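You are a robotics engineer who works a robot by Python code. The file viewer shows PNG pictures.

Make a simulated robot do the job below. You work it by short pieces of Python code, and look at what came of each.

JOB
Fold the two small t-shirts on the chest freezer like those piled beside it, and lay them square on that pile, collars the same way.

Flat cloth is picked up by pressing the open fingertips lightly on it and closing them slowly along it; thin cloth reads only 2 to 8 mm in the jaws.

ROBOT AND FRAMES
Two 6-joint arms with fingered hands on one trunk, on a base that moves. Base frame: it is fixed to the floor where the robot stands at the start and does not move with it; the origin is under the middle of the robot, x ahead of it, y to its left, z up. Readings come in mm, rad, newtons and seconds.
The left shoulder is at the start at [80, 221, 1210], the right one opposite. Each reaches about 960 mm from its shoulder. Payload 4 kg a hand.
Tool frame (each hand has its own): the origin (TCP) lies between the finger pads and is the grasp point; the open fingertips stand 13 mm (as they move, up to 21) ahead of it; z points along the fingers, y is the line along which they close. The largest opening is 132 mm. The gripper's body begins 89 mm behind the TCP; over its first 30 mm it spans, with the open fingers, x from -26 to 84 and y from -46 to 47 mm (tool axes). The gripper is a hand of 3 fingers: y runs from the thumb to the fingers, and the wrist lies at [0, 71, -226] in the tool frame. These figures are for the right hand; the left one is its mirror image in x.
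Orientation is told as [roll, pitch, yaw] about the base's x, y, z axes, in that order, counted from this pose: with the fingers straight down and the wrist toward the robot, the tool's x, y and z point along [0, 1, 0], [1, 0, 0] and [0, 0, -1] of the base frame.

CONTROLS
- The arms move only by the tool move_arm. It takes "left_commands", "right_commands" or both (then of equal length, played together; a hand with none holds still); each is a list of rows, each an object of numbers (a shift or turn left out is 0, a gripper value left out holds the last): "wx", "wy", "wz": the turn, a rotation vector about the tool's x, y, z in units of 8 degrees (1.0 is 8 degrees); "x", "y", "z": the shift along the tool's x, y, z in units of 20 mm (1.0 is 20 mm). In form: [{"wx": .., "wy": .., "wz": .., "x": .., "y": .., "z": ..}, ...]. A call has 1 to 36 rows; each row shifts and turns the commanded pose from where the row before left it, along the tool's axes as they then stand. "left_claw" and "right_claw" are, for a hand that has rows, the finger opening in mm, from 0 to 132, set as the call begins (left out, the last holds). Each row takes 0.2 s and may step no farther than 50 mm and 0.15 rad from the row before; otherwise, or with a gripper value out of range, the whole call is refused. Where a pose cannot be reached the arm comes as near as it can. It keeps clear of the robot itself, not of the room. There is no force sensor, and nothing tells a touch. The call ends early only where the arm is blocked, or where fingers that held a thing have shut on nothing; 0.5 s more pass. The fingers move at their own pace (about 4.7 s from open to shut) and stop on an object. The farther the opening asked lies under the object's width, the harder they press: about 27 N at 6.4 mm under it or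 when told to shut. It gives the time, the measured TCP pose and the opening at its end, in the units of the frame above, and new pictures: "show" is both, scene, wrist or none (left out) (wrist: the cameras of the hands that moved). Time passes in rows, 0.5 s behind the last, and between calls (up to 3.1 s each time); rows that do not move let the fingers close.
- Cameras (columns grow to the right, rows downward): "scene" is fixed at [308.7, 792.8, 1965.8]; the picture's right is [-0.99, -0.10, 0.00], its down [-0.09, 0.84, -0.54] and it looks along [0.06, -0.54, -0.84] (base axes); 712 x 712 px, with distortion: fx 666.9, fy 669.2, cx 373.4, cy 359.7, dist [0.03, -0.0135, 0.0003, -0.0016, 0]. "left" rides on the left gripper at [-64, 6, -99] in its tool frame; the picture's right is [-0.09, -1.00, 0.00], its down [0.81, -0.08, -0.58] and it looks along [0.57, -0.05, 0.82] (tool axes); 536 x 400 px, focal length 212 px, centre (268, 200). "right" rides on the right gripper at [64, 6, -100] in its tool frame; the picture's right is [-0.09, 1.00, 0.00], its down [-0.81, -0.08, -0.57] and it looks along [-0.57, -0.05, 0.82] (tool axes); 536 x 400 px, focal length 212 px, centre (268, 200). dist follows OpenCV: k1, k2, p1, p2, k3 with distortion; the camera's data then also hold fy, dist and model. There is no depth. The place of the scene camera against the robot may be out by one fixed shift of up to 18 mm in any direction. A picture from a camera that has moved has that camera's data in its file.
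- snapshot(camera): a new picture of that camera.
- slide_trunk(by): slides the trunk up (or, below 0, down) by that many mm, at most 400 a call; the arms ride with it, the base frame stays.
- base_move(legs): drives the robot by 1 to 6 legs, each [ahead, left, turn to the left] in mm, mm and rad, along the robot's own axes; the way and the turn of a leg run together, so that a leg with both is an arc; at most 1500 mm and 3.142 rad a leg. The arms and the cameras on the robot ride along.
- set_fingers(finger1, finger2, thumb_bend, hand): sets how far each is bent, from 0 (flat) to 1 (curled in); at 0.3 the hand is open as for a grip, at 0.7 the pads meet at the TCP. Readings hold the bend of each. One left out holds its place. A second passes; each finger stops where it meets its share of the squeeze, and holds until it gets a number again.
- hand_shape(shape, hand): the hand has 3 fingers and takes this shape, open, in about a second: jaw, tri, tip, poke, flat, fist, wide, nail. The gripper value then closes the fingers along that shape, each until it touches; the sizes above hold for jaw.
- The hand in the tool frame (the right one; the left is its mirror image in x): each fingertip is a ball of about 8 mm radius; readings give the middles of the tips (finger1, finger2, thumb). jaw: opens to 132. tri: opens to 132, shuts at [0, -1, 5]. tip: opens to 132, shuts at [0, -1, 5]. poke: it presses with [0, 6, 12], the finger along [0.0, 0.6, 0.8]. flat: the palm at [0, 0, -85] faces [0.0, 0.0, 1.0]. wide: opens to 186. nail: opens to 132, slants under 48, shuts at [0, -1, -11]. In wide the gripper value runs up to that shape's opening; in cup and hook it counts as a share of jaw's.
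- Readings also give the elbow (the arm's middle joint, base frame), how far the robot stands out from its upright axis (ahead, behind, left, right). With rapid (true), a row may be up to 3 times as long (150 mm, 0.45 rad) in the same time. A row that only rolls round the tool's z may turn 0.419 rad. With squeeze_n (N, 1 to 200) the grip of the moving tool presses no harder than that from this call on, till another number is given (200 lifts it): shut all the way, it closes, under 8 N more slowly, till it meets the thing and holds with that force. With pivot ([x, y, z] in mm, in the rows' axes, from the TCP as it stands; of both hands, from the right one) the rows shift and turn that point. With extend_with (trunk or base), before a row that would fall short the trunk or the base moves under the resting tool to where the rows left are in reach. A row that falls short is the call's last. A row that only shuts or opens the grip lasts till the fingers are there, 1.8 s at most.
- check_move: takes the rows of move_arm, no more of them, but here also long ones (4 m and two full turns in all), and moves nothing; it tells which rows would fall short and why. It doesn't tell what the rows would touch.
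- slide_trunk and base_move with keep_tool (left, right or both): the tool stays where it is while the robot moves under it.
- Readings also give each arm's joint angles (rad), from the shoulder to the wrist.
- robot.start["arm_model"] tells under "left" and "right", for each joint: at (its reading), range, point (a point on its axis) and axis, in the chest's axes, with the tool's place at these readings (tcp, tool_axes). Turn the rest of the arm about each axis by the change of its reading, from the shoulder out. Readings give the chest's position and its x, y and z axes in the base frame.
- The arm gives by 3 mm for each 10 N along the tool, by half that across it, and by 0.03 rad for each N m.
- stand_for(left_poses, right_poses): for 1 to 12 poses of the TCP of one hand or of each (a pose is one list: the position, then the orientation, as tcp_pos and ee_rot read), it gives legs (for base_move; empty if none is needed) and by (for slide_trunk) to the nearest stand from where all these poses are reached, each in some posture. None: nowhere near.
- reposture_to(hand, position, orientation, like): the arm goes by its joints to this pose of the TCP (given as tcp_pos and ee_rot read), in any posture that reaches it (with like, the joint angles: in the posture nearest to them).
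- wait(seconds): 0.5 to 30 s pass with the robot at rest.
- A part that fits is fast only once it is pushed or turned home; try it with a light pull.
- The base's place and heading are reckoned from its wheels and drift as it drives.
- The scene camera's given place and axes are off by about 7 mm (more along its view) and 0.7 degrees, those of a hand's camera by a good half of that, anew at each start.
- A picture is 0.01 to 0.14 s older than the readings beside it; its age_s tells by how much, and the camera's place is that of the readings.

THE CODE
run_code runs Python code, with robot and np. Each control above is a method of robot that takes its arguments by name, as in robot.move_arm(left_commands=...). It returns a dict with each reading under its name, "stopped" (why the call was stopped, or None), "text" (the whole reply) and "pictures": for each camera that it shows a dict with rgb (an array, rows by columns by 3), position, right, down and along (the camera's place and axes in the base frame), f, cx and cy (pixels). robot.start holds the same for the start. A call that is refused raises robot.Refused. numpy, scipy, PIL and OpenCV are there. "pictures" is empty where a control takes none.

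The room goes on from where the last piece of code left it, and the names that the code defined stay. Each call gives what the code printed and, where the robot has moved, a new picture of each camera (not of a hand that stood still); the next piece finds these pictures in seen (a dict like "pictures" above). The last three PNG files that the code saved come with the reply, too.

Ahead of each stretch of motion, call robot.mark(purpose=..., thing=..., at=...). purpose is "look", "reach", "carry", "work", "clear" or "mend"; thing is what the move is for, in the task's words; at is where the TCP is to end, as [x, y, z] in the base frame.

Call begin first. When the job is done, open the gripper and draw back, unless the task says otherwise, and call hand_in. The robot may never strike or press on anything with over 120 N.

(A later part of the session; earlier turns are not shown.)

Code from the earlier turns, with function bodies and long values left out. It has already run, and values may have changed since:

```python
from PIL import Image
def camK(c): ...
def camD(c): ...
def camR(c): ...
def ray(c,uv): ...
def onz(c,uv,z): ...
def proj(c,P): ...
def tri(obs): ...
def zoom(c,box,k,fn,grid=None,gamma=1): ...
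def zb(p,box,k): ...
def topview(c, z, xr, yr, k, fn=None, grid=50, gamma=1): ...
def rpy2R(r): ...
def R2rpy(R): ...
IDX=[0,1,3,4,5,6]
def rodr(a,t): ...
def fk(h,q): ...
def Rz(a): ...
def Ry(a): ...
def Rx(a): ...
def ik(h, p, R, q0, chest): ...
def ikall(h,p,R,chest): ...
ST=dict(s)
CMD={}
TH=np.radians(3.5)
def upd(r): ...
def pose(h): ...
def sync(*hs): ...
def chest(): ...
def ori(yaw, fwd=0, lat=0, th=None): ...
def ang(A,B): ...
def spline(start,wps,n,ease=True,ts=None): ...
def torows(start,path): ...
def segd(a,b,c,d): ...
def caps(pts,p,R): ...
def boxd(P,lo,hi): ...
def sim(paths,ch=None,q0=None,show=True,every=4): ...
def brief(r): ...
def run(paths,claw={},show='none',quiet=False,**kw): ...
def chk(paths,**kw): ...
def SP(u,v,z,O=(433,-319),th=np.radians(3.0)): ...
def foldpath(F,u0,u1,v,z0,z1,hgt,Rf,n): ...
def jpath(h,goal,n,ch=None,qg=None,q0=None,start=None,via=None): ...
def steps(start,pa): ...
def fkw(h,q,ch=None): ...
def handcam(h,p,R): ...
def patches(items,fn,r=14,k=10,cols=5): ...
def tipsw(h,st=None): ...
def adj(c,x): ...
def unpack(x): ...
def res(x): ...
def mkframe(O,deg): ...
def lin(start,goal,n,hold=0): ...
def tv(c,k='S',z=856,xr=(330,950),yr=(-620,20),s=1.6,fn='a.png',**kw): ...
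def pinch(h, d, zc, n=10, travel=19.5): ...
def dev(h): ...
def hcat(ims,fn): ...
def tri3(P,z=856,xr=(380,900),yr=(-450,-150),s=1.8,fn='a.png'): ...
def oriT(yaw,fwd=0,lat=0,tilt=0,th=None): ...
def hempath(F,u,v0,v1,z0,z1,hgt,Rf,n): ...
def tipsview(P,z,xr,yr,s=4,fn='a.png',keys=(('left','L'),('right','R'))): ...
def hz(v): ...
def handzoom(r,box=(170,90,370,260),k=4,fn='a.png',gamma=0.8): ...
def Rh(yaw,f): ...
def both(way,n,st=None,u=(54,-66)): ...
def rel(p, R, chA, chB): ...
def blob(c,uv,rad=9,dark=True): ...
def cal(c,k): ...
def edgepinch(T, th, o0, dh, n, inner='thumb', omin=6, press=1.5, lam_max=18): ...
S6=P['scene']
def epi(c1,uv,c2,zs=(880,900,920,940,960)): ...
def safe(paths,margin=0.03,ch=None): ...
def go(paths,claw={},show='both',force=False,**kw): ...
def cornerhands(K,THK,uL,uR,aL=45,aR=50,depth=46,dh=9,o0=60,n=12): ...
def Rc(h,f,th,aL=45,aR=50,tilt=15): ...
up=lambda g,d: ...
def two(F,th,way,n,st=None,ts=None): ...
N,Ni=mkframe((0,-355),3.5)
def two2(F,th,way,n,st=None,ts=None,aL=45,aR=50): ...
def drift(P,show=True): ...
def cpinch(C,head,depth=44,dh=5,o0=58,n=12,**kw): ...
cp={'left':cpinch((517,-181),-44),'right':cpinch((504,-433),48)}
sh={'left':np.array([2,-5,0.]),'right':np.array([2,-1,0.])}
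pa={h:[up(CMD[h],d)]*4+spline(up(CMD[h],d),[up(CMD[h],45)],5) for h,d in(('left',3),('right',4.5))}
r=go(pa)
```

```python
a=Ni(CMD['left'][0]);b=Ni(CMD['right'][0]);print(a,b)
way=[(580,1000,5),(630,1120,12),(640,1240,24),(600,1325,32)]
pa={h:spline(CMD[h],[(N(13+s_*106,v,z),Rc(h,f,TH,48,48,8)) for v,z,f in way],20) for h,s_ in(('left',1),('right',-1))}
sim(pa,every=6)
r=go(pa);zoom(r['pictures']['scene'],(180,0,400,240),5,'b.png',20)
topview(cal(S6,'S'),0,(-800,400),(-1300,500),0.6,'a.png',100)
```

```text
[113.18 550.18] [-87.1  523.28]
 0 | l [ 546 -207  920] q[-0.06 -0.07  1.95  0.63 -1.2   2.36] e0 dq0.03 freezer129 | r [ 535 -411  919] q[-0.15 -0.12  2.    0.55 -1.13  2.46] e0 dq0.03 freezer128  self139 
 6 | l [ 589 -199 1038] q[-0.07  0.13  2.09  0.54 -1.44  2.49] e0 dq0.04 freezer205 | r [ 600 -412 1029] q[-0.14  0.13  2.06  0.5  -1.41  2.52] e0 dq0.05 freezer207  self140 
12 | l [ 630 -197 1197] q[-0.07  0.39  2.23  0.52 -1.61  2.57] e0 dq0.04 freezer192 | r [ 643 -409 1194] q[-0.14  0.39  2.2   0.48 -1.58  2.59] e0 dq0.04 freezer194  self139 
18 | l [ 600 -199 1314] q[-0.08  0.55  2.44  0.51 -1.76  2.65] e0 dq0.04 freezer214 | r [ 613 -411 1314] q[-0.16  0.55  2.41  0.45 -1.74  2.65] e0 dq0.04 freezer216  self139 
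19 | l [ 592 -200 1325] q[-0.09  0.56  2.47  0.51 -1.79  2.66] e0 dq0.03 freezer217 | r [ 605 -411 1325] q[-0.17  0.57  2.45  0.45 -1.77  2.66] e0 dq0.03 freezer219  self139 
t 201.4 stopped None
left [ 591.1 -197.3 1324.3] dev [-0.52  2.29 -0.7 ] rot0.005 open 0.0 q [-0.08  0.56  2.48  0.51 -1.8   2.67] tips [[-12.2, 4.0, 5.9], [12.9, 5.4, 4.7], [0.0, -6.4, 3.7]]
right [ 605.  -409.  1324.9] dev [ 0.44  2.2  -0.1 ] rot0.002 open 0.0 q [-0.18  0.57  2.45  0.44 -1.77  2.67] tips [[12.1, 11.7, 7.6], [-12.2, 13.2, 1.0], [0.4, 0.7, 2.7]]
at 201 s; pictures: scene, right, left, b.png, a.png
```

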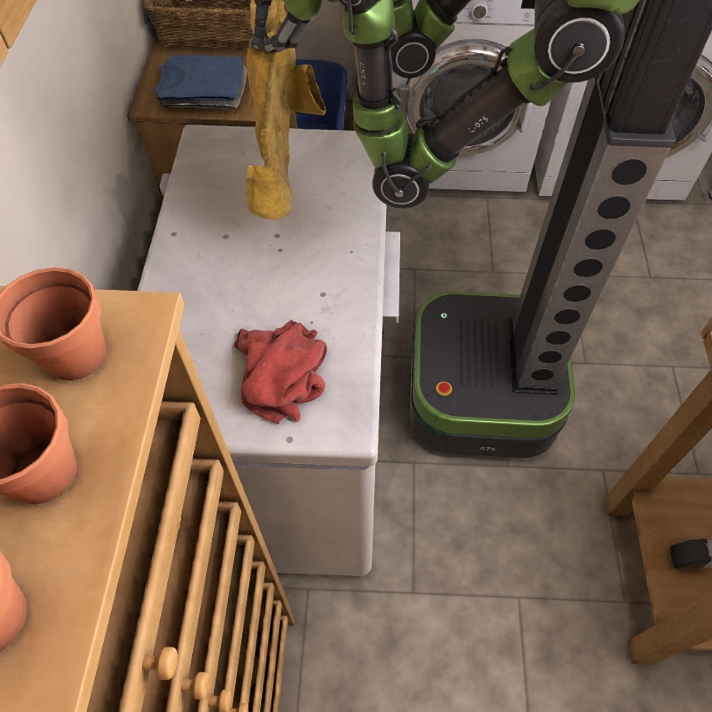

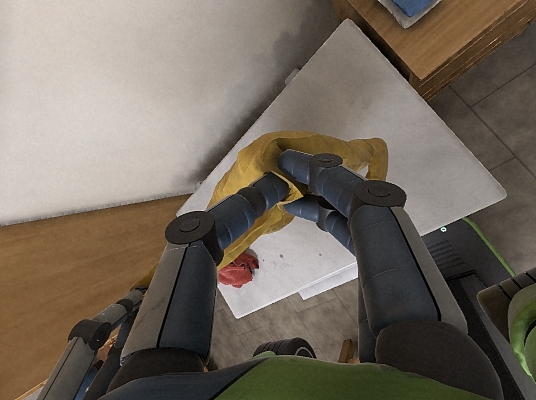

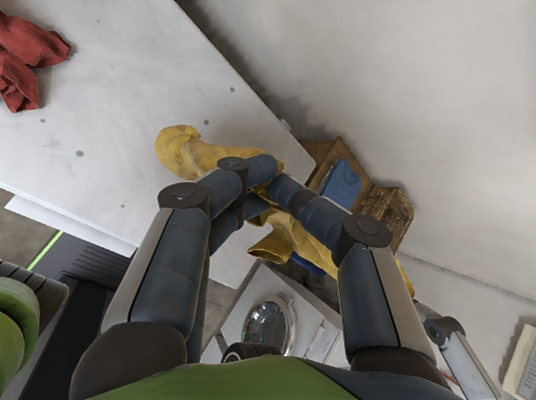

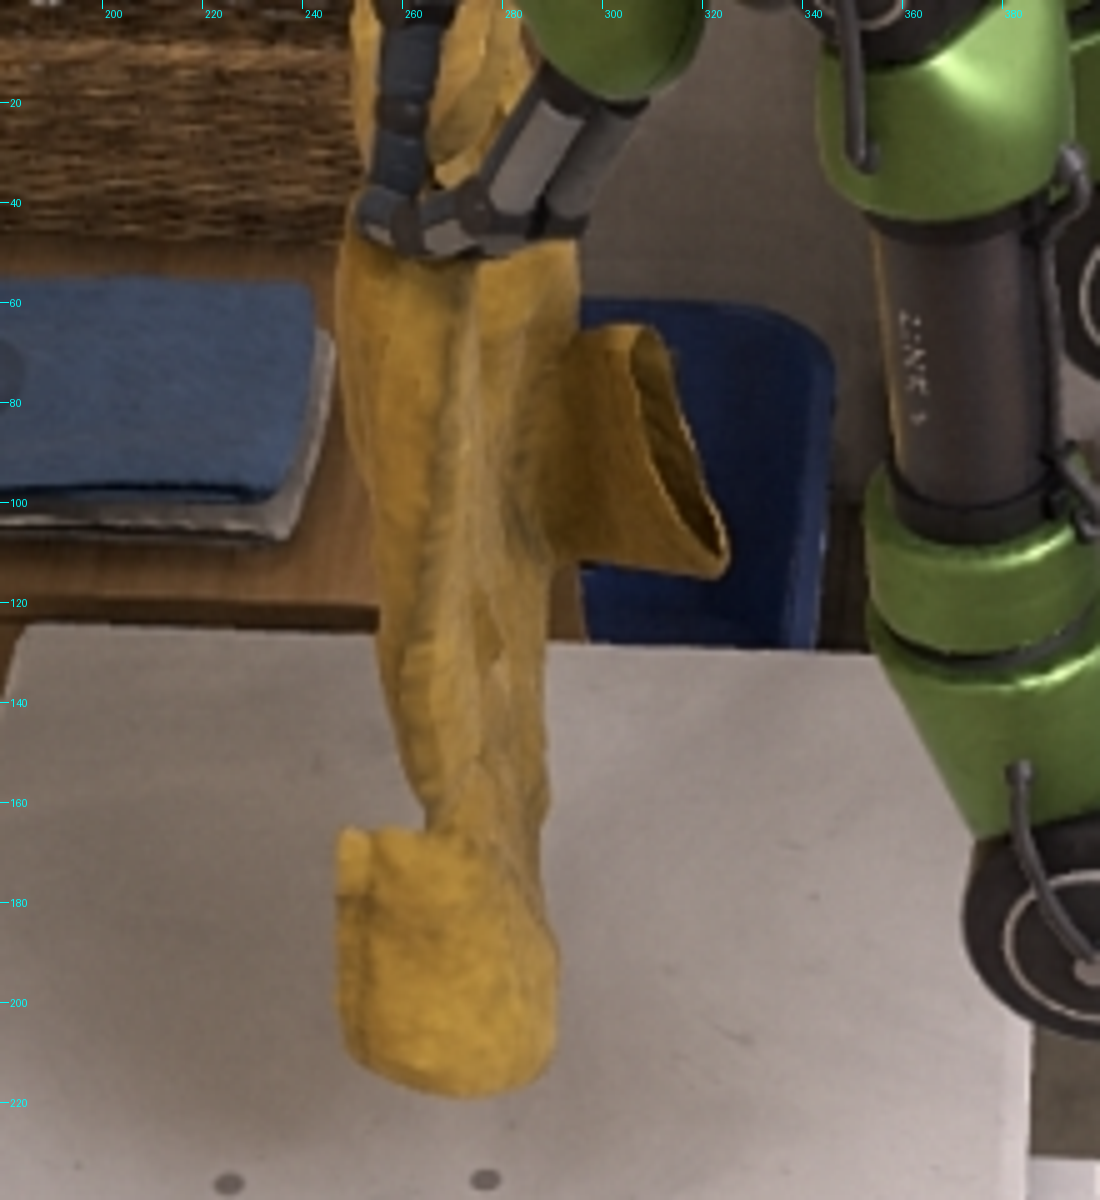

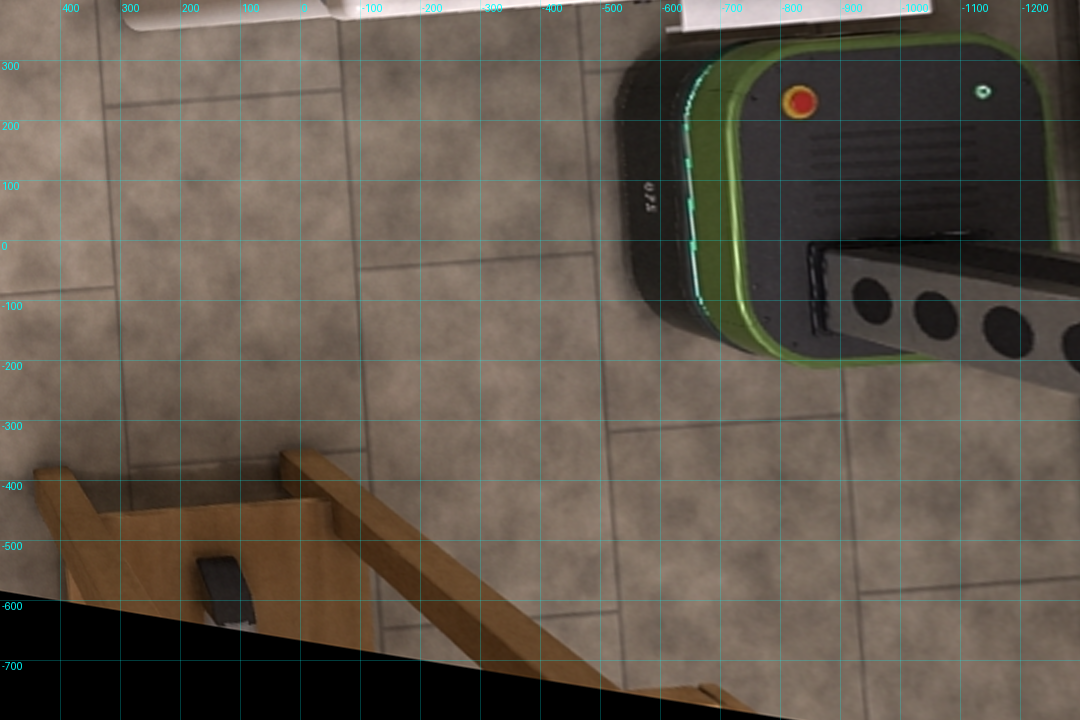

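```python
robot.mark(purpose='work',thing='yellow t-shirt, draw it flat over the edge of the freezer',at=N(130,840,885).tolist())
r=upd(robot.base_move(legs=[[-270,0,0]]));sync()
r=upd(robot.slide_trunk(by=-100));sync();print(r['text'])
Sx=robot.snapshot(camera='scene')['pictures']['scene'];zoom(Sx,(300,40,500,300),4.5,'b.png',20)
```

```text
time: 206.0
left_tcp_pos: [328.0, -210.6, 1224.6]
left_ee_rot: [-0.459, 0.49, 2.22]
left_opening: 0.0
left_shape: jaw
left_bend: [0.71, 0.71, 0.7]
left_fingertips: [[-12.2, 4.0, 5.9], [12.9, 5.4, 4.7], [0.0, -6.4, 3.7]]
left_joint angles: [-0.082, 0.567, 0.0, 2.485, 0.508, -1.798, 2.672]
left_elbow: [80.0, -142.9, 1034.0]
right_tcp_pos: [342.0, -421.5, 1225.3]
right_ee_rot: [0.461, 0.489, -2.1]
right_opening: 0.0
right_shape: jaw
right_bend: [0.67, 0.69, 0.7]
right_fingertips: [[12.1, 11.7, 7.6], [-12.2, 13.2, 1.0], [0.4, 0.7, 2.7]]
right_joint angles: [-0.178, 0.578, 0.0, 2.452, 0.44, -1.775, 2.665]
right_elbow: [97.0, -524.0, 1036.0]
trunk travel left (down, up): [-582.0, 258.0]
robot x, y, heading: [-219.8, -359.5, 0.049]
stands out: [580.0, 290.0, 300.0, 300.0]
chest position: [-218.7, -358.6, 1329.7]
chest axes: [[0.999, 0.0448, -0.0032], [-0.0448, 0.999, -0.0001], [0.0032, 0.0003, 1.0]]
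at 206 s; pictures: scene, right, left, b.png
```

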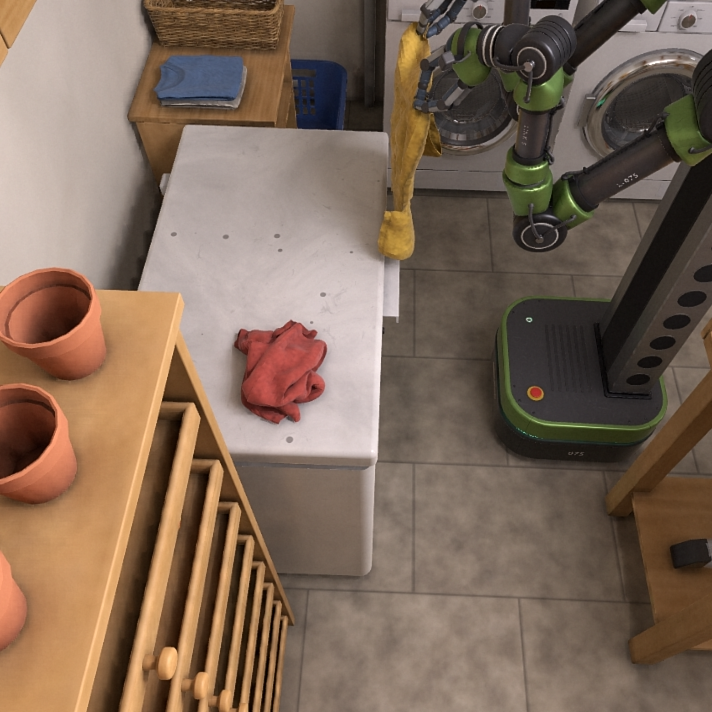

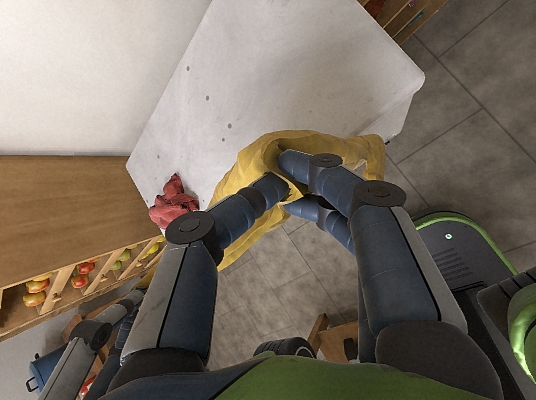

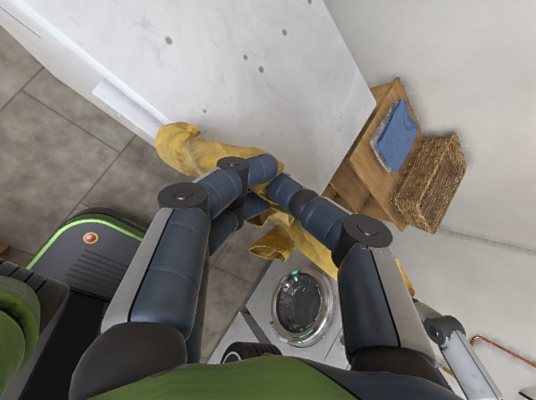

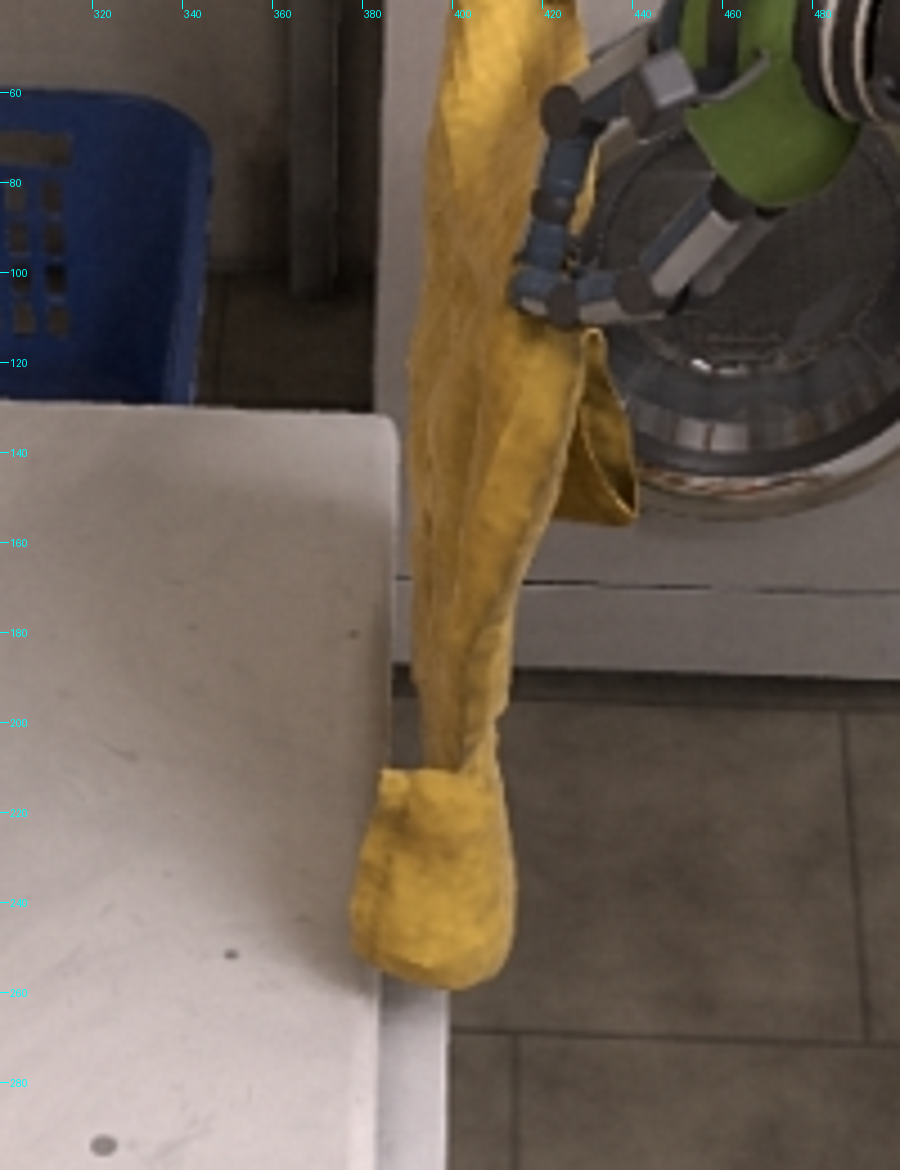

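```python
P={k:robot.snapshot(camera=k)['pictures'][k] for k in('scene','left','right')}
Image.fromarray(P['scene']['rgb']).resize((1068,1068),Image.BICUBIC).save('s.png')
hcat([Image.fromarray(P[k]['rgb']).resize((804,600),Image.BICUBIC) for k in('left','right')],'h.png')
print(pose('left'),pose('right'),chest()); print({k:v for k,v in ST.items() if k not in('pictures','text')})
```

```text
(array([ 328. , -210.6, 1224.6]), array([[-0.59, -0.53,  0.61],
       [-0.71,  0.7 , -0.07],
       [-0.39, -0.47, -0.79]])) (array([ 342. , -421.5, 1225.3]), array([[ 0.67, -0.45,  0.6 ],
       [-0.63, -0.76,  0.14],
       [ 0.39, -0.47, -0.79]])) (-218.7, -358.6, 1329.7, 0.049)
{'stopped': None, 'time': 206.0, 'left_tcp_pos': [328.0, -210.6, 1224.6], 'left_ee_rot': [-0.459, 0.49, 2.22], 'left_opening': 0.0, 'left_shape': 'jaw', 'left_bend': [0.71, 0.71, 0.7], 'left_fingertips': [[-12.2, 4.0, 5.9], [12.9, 5.4, 4.7], [0.0, -6.4, 3.7]], 'left_joint angles': [-0.082, 0.567, 0.0, 2.485, 0.508, -1.798, 2.672], 'left_elbow': [80.0, -142.9, 1034.0], 'right_tcp_pos': [342.0, -421.5, 1225.3], 'right_ee_rot': [0.461, 0.489, -2.1], 'right_opening': 0.0, 'right_shape': 'jaw', 'right_bend': [0.67, 0.69, 0.7], 'right_fingertips': [[12.1, 11.7, 7.6], [-12.2, 13.2, 1.0], [0.4, 0.7, 2.7]], 'right_joint angles': [-0.178, 0.578, 0.0, 2.452, 0.44, -1.775, 2.665], 'right_elbow': [97.0, -524.0, 1036.0], 'trunk travel left (down, up)': [-582.0, 258.0], 'robot x, y, heading': [-219.8, -359.5, 0.049], 'stands out': [580.0, 290.0, 300.0, 300.0], 'chest position': [-218.7, -358.6, 1329.7], 'chest axes': [[0.999, 0.0448, -0.0032], [-0.0448, 0.999, -0.0001], [0.0032, 0.0003, 1.0]], 'arm_model': {'left': {'at': [0.6929, 0.21764, 0.0, 1.5214, -0.48223, -1.7928, -0.66235], 'range': [[-1.8675, 1.8675], [-1.15192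, 2.16421], [0.0, 0.0], [0.03491, 2.56563], [-2.86234, 2.86234], [-2.00713, 2.00713], [-3.00197, 3.00197]], 'point': [[76.7, 219.9, 104.1], [77.0, 220.0, 0.5], [95.9, 235.6, -109.3], [168.6, 295.6, -357.2], [256.6, 368.6, -376.0], [432.9, 515.1, -336.5], [408.9, 536.2, -398.8]], 'axis': [[-0.0025, -0.0007, 1.0], [0.6388, -0.7694, 0.0011], [0.0, 0.0, 0.0], [0.6388, -0.7694, 0.0011], [-0.7581, -0.6297, -0.1697], [0.6268, -0.6317, -0.4561], [0.3425, -0.3025, 0.8895]], 'slides': [False, False, False, False, False, False, False], 'tcp': [443.3, 596.9, -558.1], 'tool_axes': [[-0.0639, 0.9371, 0.3432], [0.9382, -0.0609, 0.3407], [0.3402, 0.3438, -0.8753]]}, 'right': {'at': [-0.01763, 1.35001, 0.0, 2.27434, -0.00925, 1.96699, 0.01065], 'range': [[-1.8675, 1.8675], [-1.15192, 2.16421], [0.0, 0.0], [0.03491, 2.56563], [-2.86234, 2.86234], [-2.00713, 2.00713], [-3.00197, 3.00197]], 'point': [[76.7, -221.8, 103.8], [77.0, -221.7, 0.2], [186.8, -219.7, -24.2], [451.2, -215.1, -44.0], [433.7, -215.4, 70.5], [325.3, -217.5, 276.2], [280.8, -217.6, 222.2]], 'axis': [[0.0025, 0.0007, -1.0], [0.0176, -0.9998, -0.0007], [0.0, 0.0, 0.0], [0.0176, -0.9998, -0.0007], [-0.4662, -0.0088, 0.8846], [0.0094, -0.9999, -0.005], [-0.6362, -0.0022, -0.7715]], 'slides': [False, False, False, False, False, False, False], 'tcp': [256.5, -218.0, 50.0], 'tool_axes': [[-0.0013, 1.0, -0.0018], [1.0, 0.0013, 0.0086], [0.0086, -0.0017, -1.0]]}}, "left joints allow a turn about the tool's z of": [0.524, -0.349], "right joints allow a turn about the tool's z of": [0.349, -0.524], 'left hand out of reach, approached as far as the arm can': "row 12 (row 12: the arm would meet the robot's body; short by 11.0 mm and 0.035 rad)"}
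at 209 s; pictures: s.png, h.png
```

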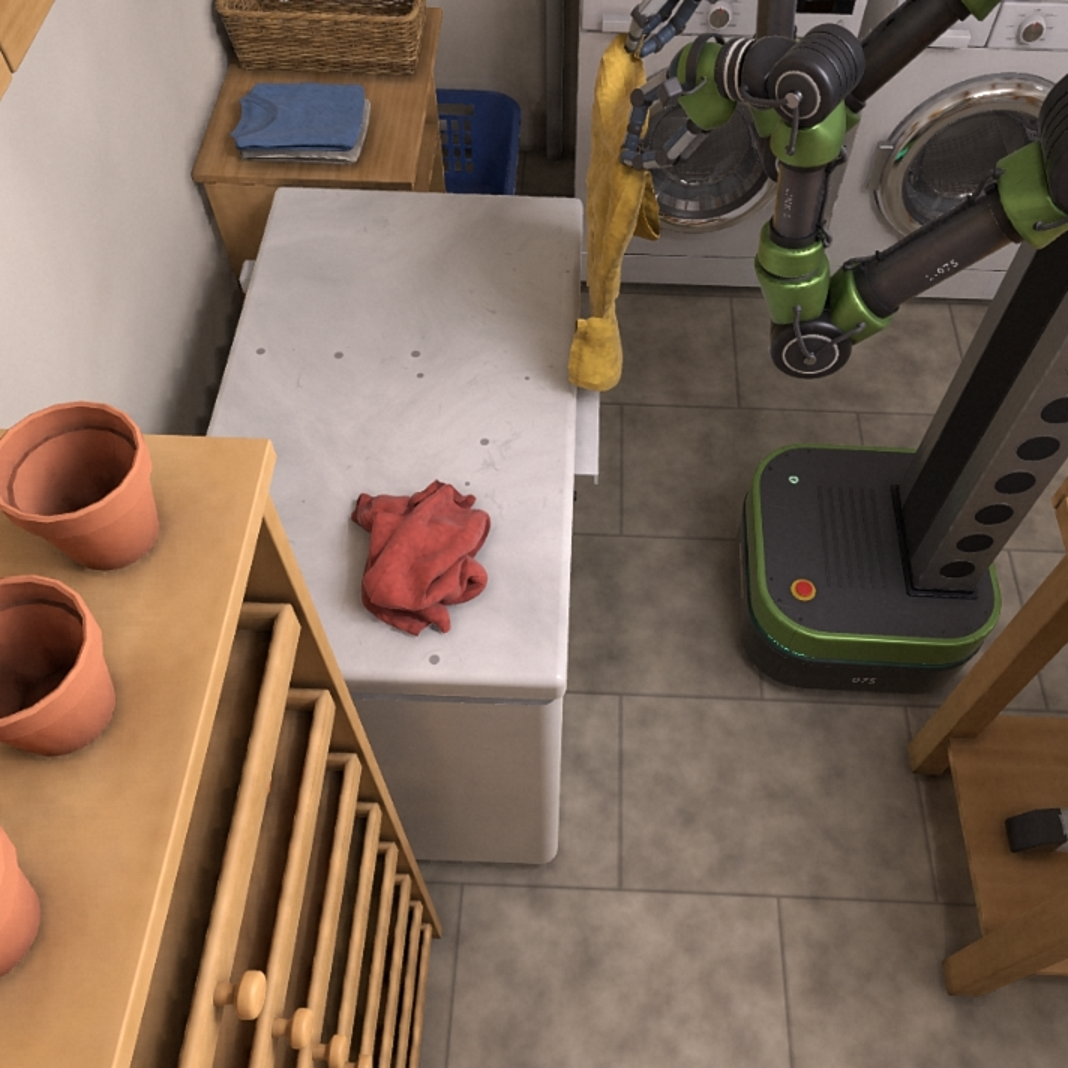

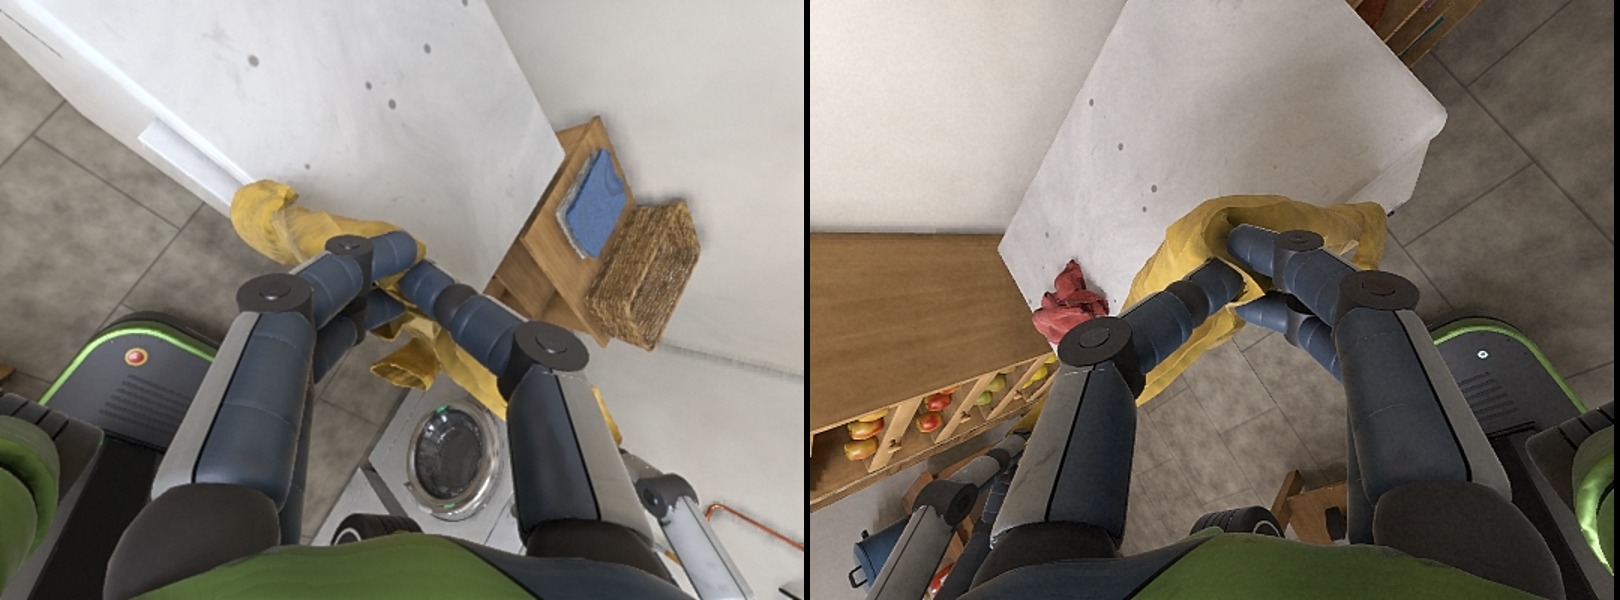

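```python
zoom(P['scene'],(350,0,470,280),4.5,'a.png',grid=20,gamma=0.8)
zoom(P['left'],(120,90,330,290),4.5,'b.png',grid=20,gamma=0.8)
zoom(P['right'],(190,100,420,290),4.5,'c.png',grid=20,gamma=0.8)
```

```text
at 209 s; pictures: a.png, b.png, c.png
```

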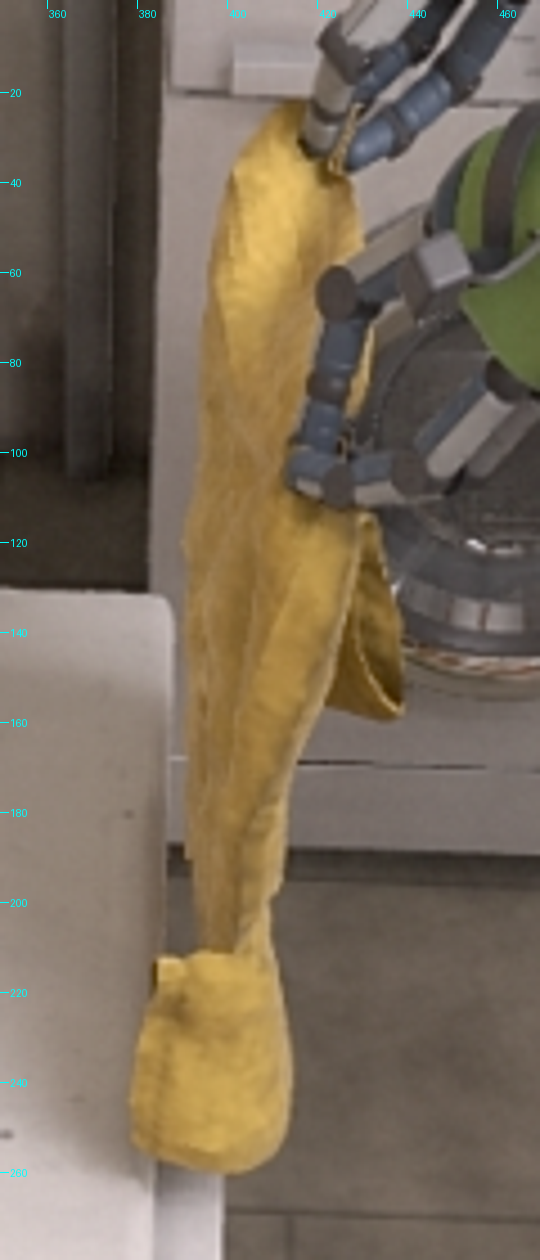

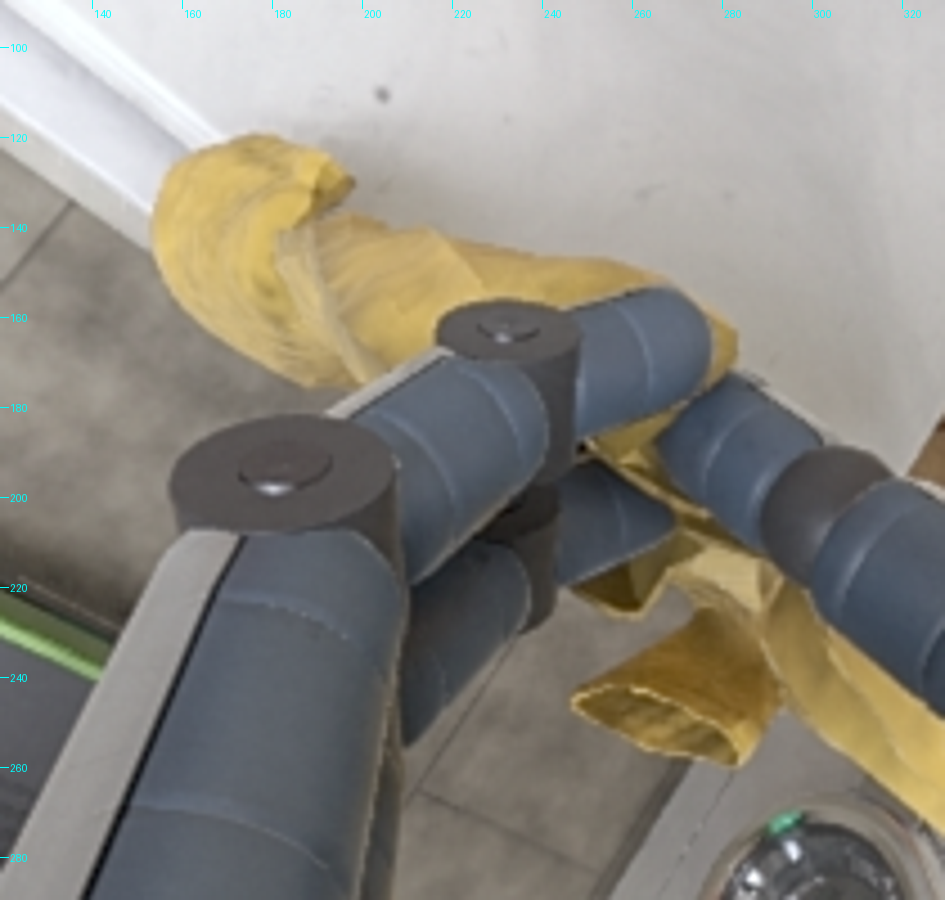

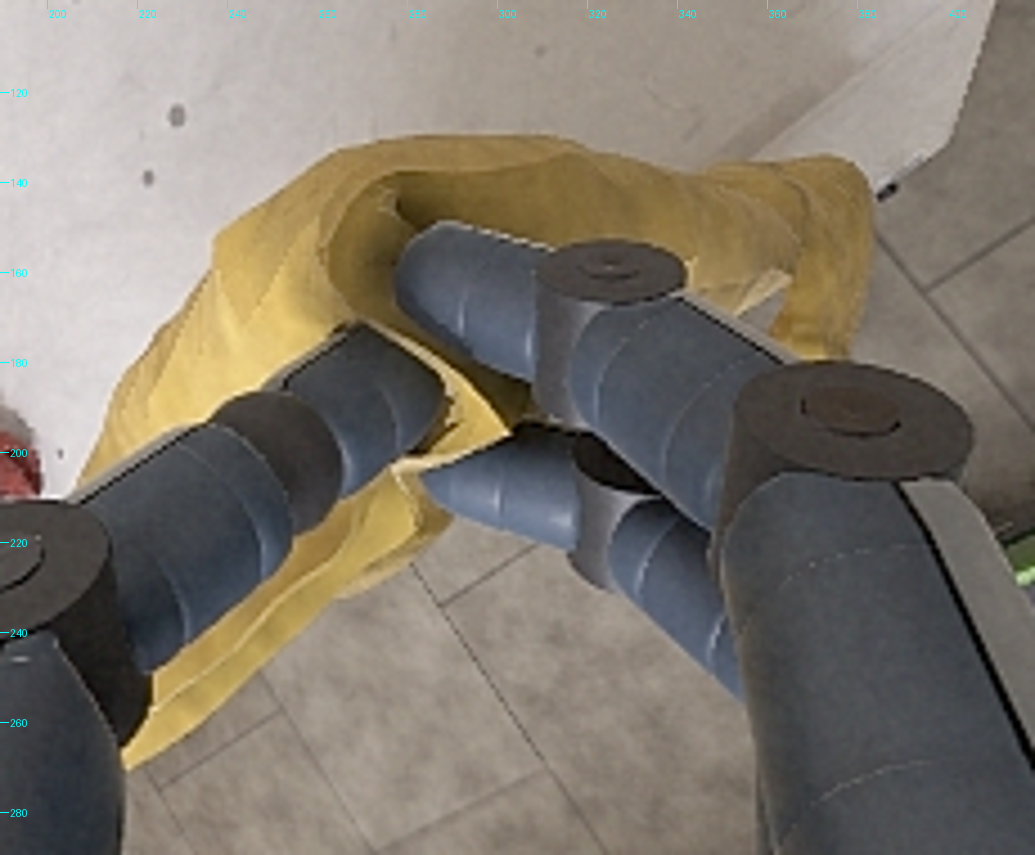

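```python
print({h:Ni(CMD[h][0]) for h in CMD}, CMD['left'][0],CMD['right'][0])
c=cal(P['scene'],'S');cl=cal(P['left'],'L')
print(tri([(c,(384,212)),(cl,(197,130))]))
print(tri([(c,(379,252)),(cl,(178,120))]))
d=np.array([12,-95,-50.])
pa={h:spline(CMD[h],[(CMD[h][0]+[0,-15,-28],CMD[h][1]),(CMD[h][0]+d,CMD[h][1])],10) for h in('left','right')}
sim(pa);chk(pa)
```

```text
{'left': array([124.11, 336.2 ]), 'right': array([-87.25, 337.3 ])} [ 328.  -210.6 1224.6] [ 342.  -421.5 1225.3]
(array([ 380.15, -181.3 ,  979.69]), [1.7940283855749815, 1.7940283855749692])
(array([ 388.38, -153.74,  889.24]), [4.1992014393988795, 4.19920143939882])
 0 | l [ 328 -213 1217] q[-0.09  0.54  2.48  0.5  -1.77  2.66] e0 dq0.03 freezer276 | r [ 342 -424 1218] q[-0.17  0.55  2.45  0.45 -1.75  2.65] e0 dq0.03 freezer280  self138 
 4 | l [ 329 -244 1186] q[-0.19  0.44  2.47  0.4  -1.66  2.63] e0 dq0.04 freezer295 | r [ 343 -455 1187] q[-0.07  0.44  2.47  0.53 -1.68  2.59] e0 dq0.04 freezer296  self138 
 8 | l [ 338 -296 1175] q[-0.34  0.43  2.4   0.25 -1.58  2.64] e0 dq0.03 freezer305 | r [ 352 -507 1176] q[ 0.1   0.41  2.44  0.69 -1.67  2.53] e0 dq0.04 freezer303  self138 
 9 | l [ 340 -306 1175] q[-0.37  0.43  2.39  0.23 -1.57  2.65] e0 dq0.02 freezer305 | r [ 354 -516 1175] q[ 0.13  0.42  2.44  0.72 -1.67  2.52] e0 dq0.03 freezer303  self138 
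every row is in reach
left fingertips at the last pose, as now bent (base frame): [[348.0, -295.0, 1172.0], [333.0, -311.0, 1163.0], [345.0, -310.0, 1174.0]]
right fingertips at the last pose, as now bent (base frame): [[360.0, -532.0, 1169.0], [340.0, -519.0, 1163.0], [355.0, -516.0, 1173.0]]
at 209 s; pictures: scene
```

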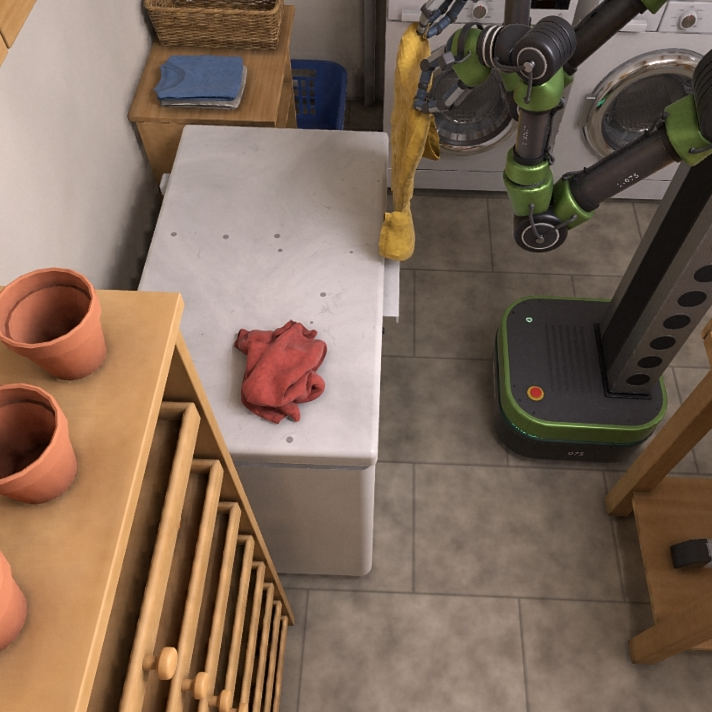

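```python
robot.mark(purpose='carry',thing='yellow t-shirt, laid out on the chest freezer',at=[float(x) for x in pa['left'][-1][0]])
r=go(pa)
P=r['pictures']
zoom(P['scene'],(330,0,480,300),3.5,'a.png',grid=20,gamma=0.8)
handzoom(r,(110,70,430,300),2.5,'b.png')
```

```text
t 212.0 stopped None
left [ 339.6 -305.5 1174.5] dev [-0.4  0.1 -0.1] rot0.002 open 0.0 q [-0.37  0.44  2.4   0.22 -1.58  2.65] tips [[-12.2, 4.0, 5.9], [12.9, 5.4, 4.7], [0.0, -6.4, 3.7]]
right [ 353.  -516.6 1174.8] dev [-1.  -0.1 -0.5] rot0.001 open 0.0 q [ 0.13  0.42  2.44  0.72 -1.67  2.52] tips [[12.1, 11.7, 7.6], [-12.2, 13.2, 1.0], [0.4, 0.7, 2.7]]
at 212 s; pictures: scene, right, left, a.png, b.png
```

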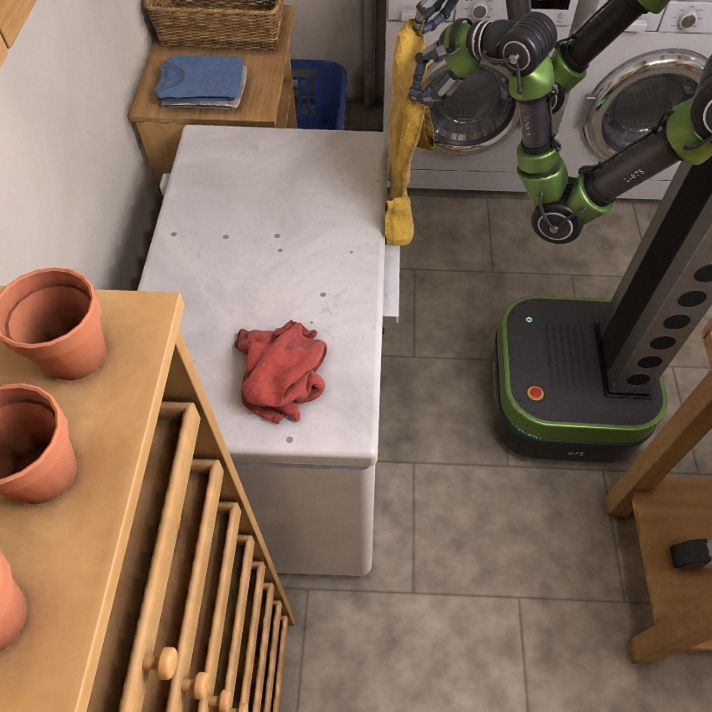

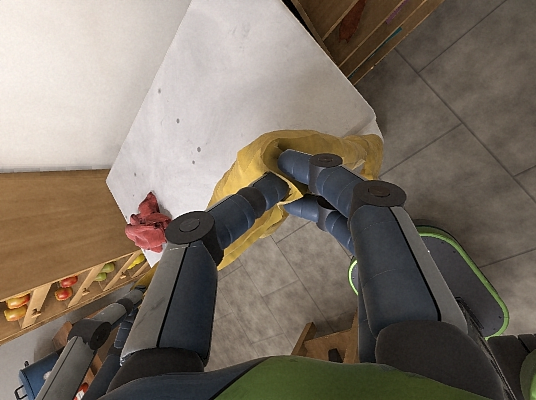

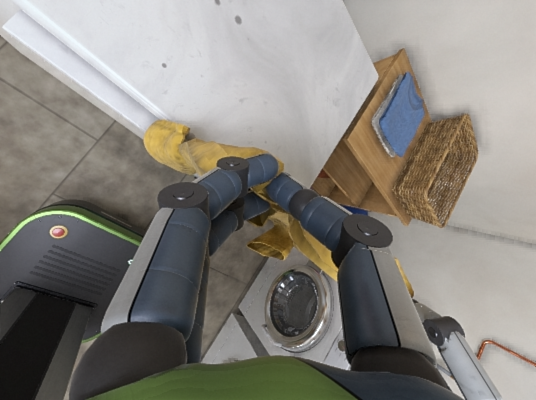

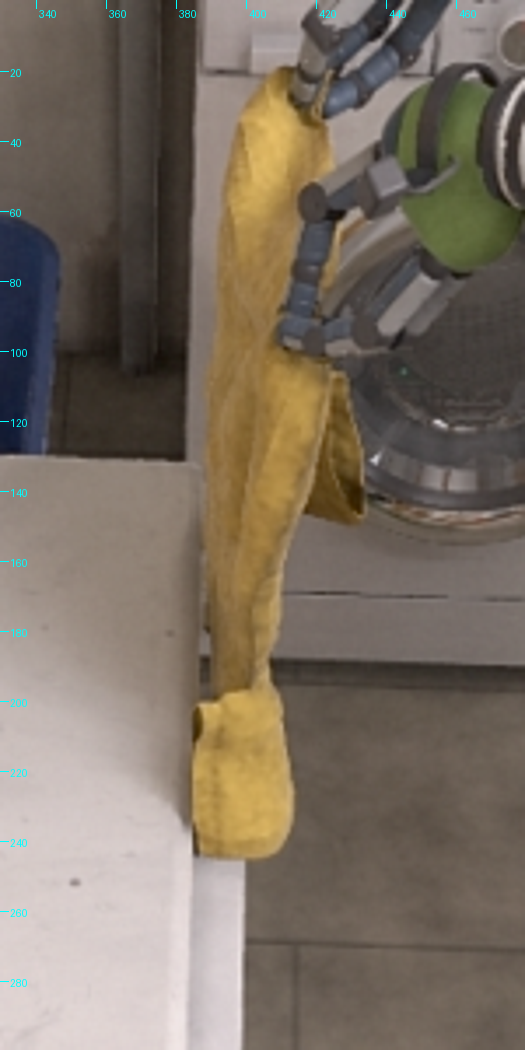

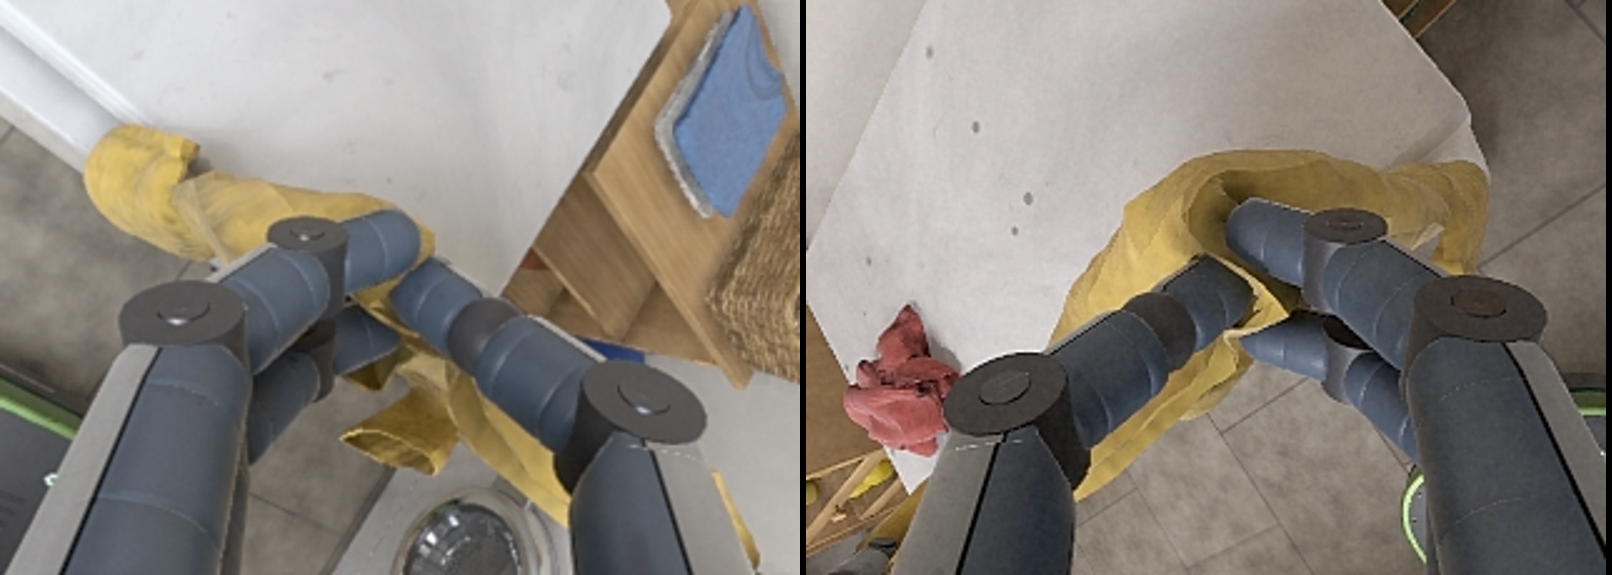

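```python
way=[(0,106,385,1168,32,8),(13,106,470,1140,31,8),(13,106,555,1100,30,8)]
pa=two2(N,TH,way,14,aL=48,aR=48)
q=sim(pa);chk(pa)
chB=(54,-307,1330,0.061)
st={h:pa[h][-1] for h in pa}
q=sim({h:[st[h]] for h in st},ch=chB,q0=q)
pb=two2(N,TH,[(13,106,660,1020,24,8),(13,106,760,935,14,8),(13,106,845,884,6,8)],18,st=st,aL=48,aR=48)
q=sim(pb,ch=chB,q0=q)
```

```text
0 | l [ 343 -292 1174] q[-0.32  0.43  2.39  0.27 -1.58  2.63] e0 dq0.05 freezer304 | r [ 356 -502 1175] q[ 0.08  0.42  2.43  0.67 -1.66  2.53] e0 dq0.04 freezer302  self138 
 4 | l [ 377 -226 1168] q[-0.12  0.45  2.32  0.46 -1.55  2.55] e0 dq0.04 freezer293 | r [ 390 -437 1168] q[-0.1   0.45  2.31  0.5  -1.55  2.53] e0 dq0.05 freezer295  self139 
 8 | l [ 468 -207 1138] q[-0.06  0.53  2.    0.53 -1.37  2.42] e0 dq0.09 freezer277 | r [ 481 -419 1137] q[-0.11  0.54  1.98  0.51 -1.35  2.43] e0 dq0.09 freezer280  self139 
12 | l [ 536 -202 1105] q[-0.05  0.61  1.72  0.57 -1.22  2.32] e0 dq0.06 freezer267 | r [ 549 -414 1105] q[-0.1   0.63  1.7   0.55 -1.2   2.32] e0 dq0.06 freezer271  self139 
13 | l [ 547 -202 1100] q[-0.05  0.63  1.68  0.57 -1.19  2.3 ] e0 dq0.05 freezer266 | r [ 560 -414 1100] q[-0.1   0.64  1.65  0.56 -1.17  2.31] e0 dq0.05 freezer269  self139 
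every row is in reach
left fingertips at the last pose, as now bent (base frame): [[554.0, -191.0, 1097.0], [539.0, -207.0, 1089.0], [552.0, -206.0, 1099.0]]
right fingertips at the last pose, as now bent (base frame): [[566.0, -429.0, 1094.0], [545.0, -416.0, 1089.0], [560.0, -414.0, 1097.0]]
 0 | l [ 547 -202 1100] q[-0.27  0.11  2.57  0.34 -1.47  2.58] e1 dq0.89 freezer134 | r [ 560 -414 1100] q[-0.02  0.11  2.57  0.58 -1.54  2.49] e9 dq0.91 freezer131  self139 !!
 0 | l [ 556 -202 1093] q[-0.26  0.11  2.54  0.35 -1.45  2.57] e0 dq0.03 freezer133 | r [ 569 -413 1093] q[-0.03  0.09  2.56  0.56 -1.51  2.48] e0 dq0.03 freezer136  self139 
 4 | l [ 613 -198 1051] q[-0.21  0.16  2.31  0.41 -1.35  2.51] e0 dq0.07 freezer121 | r [ 626 -410 1051] q[-0.03  0.15  2.33  0.57 -1.41  2.41] e0 dq0.07 freezer123  self139 
 8 | l [ 689 -194  988] q[-0.16  0.28  1.96  0.47 -1.24  2.44] e0 dq0.10 freezer101 | r [ 702 -405  988] q[-0.02  0.27  1.98  0.59 -1.3   2.34] e0 dq0.10 freezer101  self139 
12 | l [ 765 -189  926] q[-0.13  0.47  1.52  0.54 -1.14  2.36] e0 dq0.12 freezer101 | r [ 778 -401  926] q[-0.02  0.46  1.54  0.62 -1.21  2.27] e0 dq0.12 freezer99  self139 
16 | l [ 826 -185  889] q[-0.12  0.69  1.07  0.6  -1.04  2.27] e0 dq0.11 freezer98 | r [ 839 -397  889] q[-0.01  0.68  1.09  0.66 -1.1   2.18] e0 dq0.11 freezer98  self139 
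17 | l [ 836 -185  884] q[-0.11  0.74  0.97  0.61 -1.01  2.24] e0 dq0.10 freezer93 | r [ 849 -396  884] q[-0.01  0.73  0.99  0.67 -1.08  2.16] e0 dq0.10 freezer93  self139
at 213 s; pictures: scene
```

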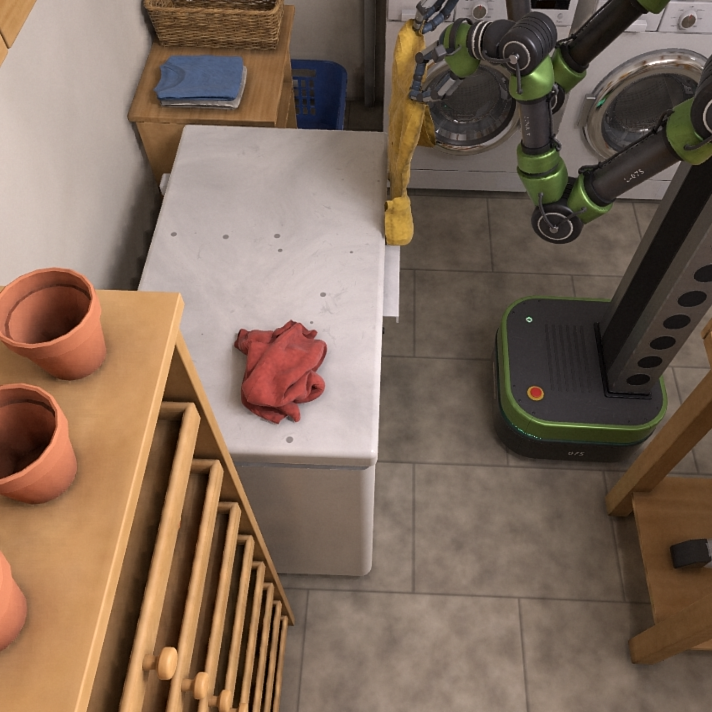

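```python
way=[(-35,106,362,1200,32,8),(10,106,430,1190,32,8),(13,106,520,1160,31,8),(13,106,595,1110,30,8)]
pa=two2(N,TH,way,16,aL=48,aR=48)
q=sim(pa,every=8)
st={h:pa[h][-1] for h in pa}
q=sim({h:[st[h]] for h in st},ch=chB,q0=q)
robot.mark(purpose='carry',thing='yellow t-shirt, laid out on the chest freezer',at=[float(x) for x in pa['left'][-1][0]])
r=go(pa)
P=r['pictures']
zoom(P['scene'],(220,0,480,300),3.5,'a.png',grid=20,gamma=0.8)
```

```text
0 | l [ 342 -295 1183] q[-0.34  0.46  2.39  0.26 -1.6   2.64] e0 dq0.04 freezer299 | r [ 356 -506 1183] q[ 0.09  0.44  2.43  0.69 -1.68  2.54] e0 dq0.03 freezer297  self138 
 8 | l [ 470 -207 1177] q[-0.06  0.61  2.01  0.52 -1.44  2.46] e0 dq0.09 freezer267 | r [ 483 -419 1177] q[-0.11  0.62  1.98  0.5  -1.42  2.46] e0 dq0.09 freezer271  self139 
15 | l [ 587 -200 1110] q[-0.05  0.73  1.51  0.59 -1.14  2.26] e0 dq0.05 freezer262 | r [ 600 -412 1110] q[-0.09  0.75  1.48  0.58 -1.12  2.26] e0 dq0.05 freezer267  self139 
 0 | l [ 587 -200 1110] q[-0.23  0.21  2.46  0.37 -1.48  2.57] e0 dq0.95 freezer111 | r [ 600 -412 1110] q[-0.03  0.2   2.49  0.56 -1.53  2.49] e0 dq1.01 freezer112  self139 
t 217.1 stopped None
left [ 585.9 -198.5 1109.4] dev [-0.73  1.4  -0.6 ] rot0.003 open 0.0 q [-0.04  0.72  1.54  0.59 -1.15  2.27] tips [[-12.2, 4.0, 5.9], [12.9, 5.4, 4.7], [0.0, -6.4, 3.7]]
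right [ 598.5 -411.6 1109.2] dev [-1.07 -0.1  -0.8 ] rot0.005 open 0.0 q [-0.09  0.74  1.51  0.58 -1.13  2.26] tips [[12.1, 11.7, 7.6], [-12.2, 13.2, 1.0], [0.4, 0.7, 2.7]]
at 217 s; pictures: scene, right, left, a.png
```

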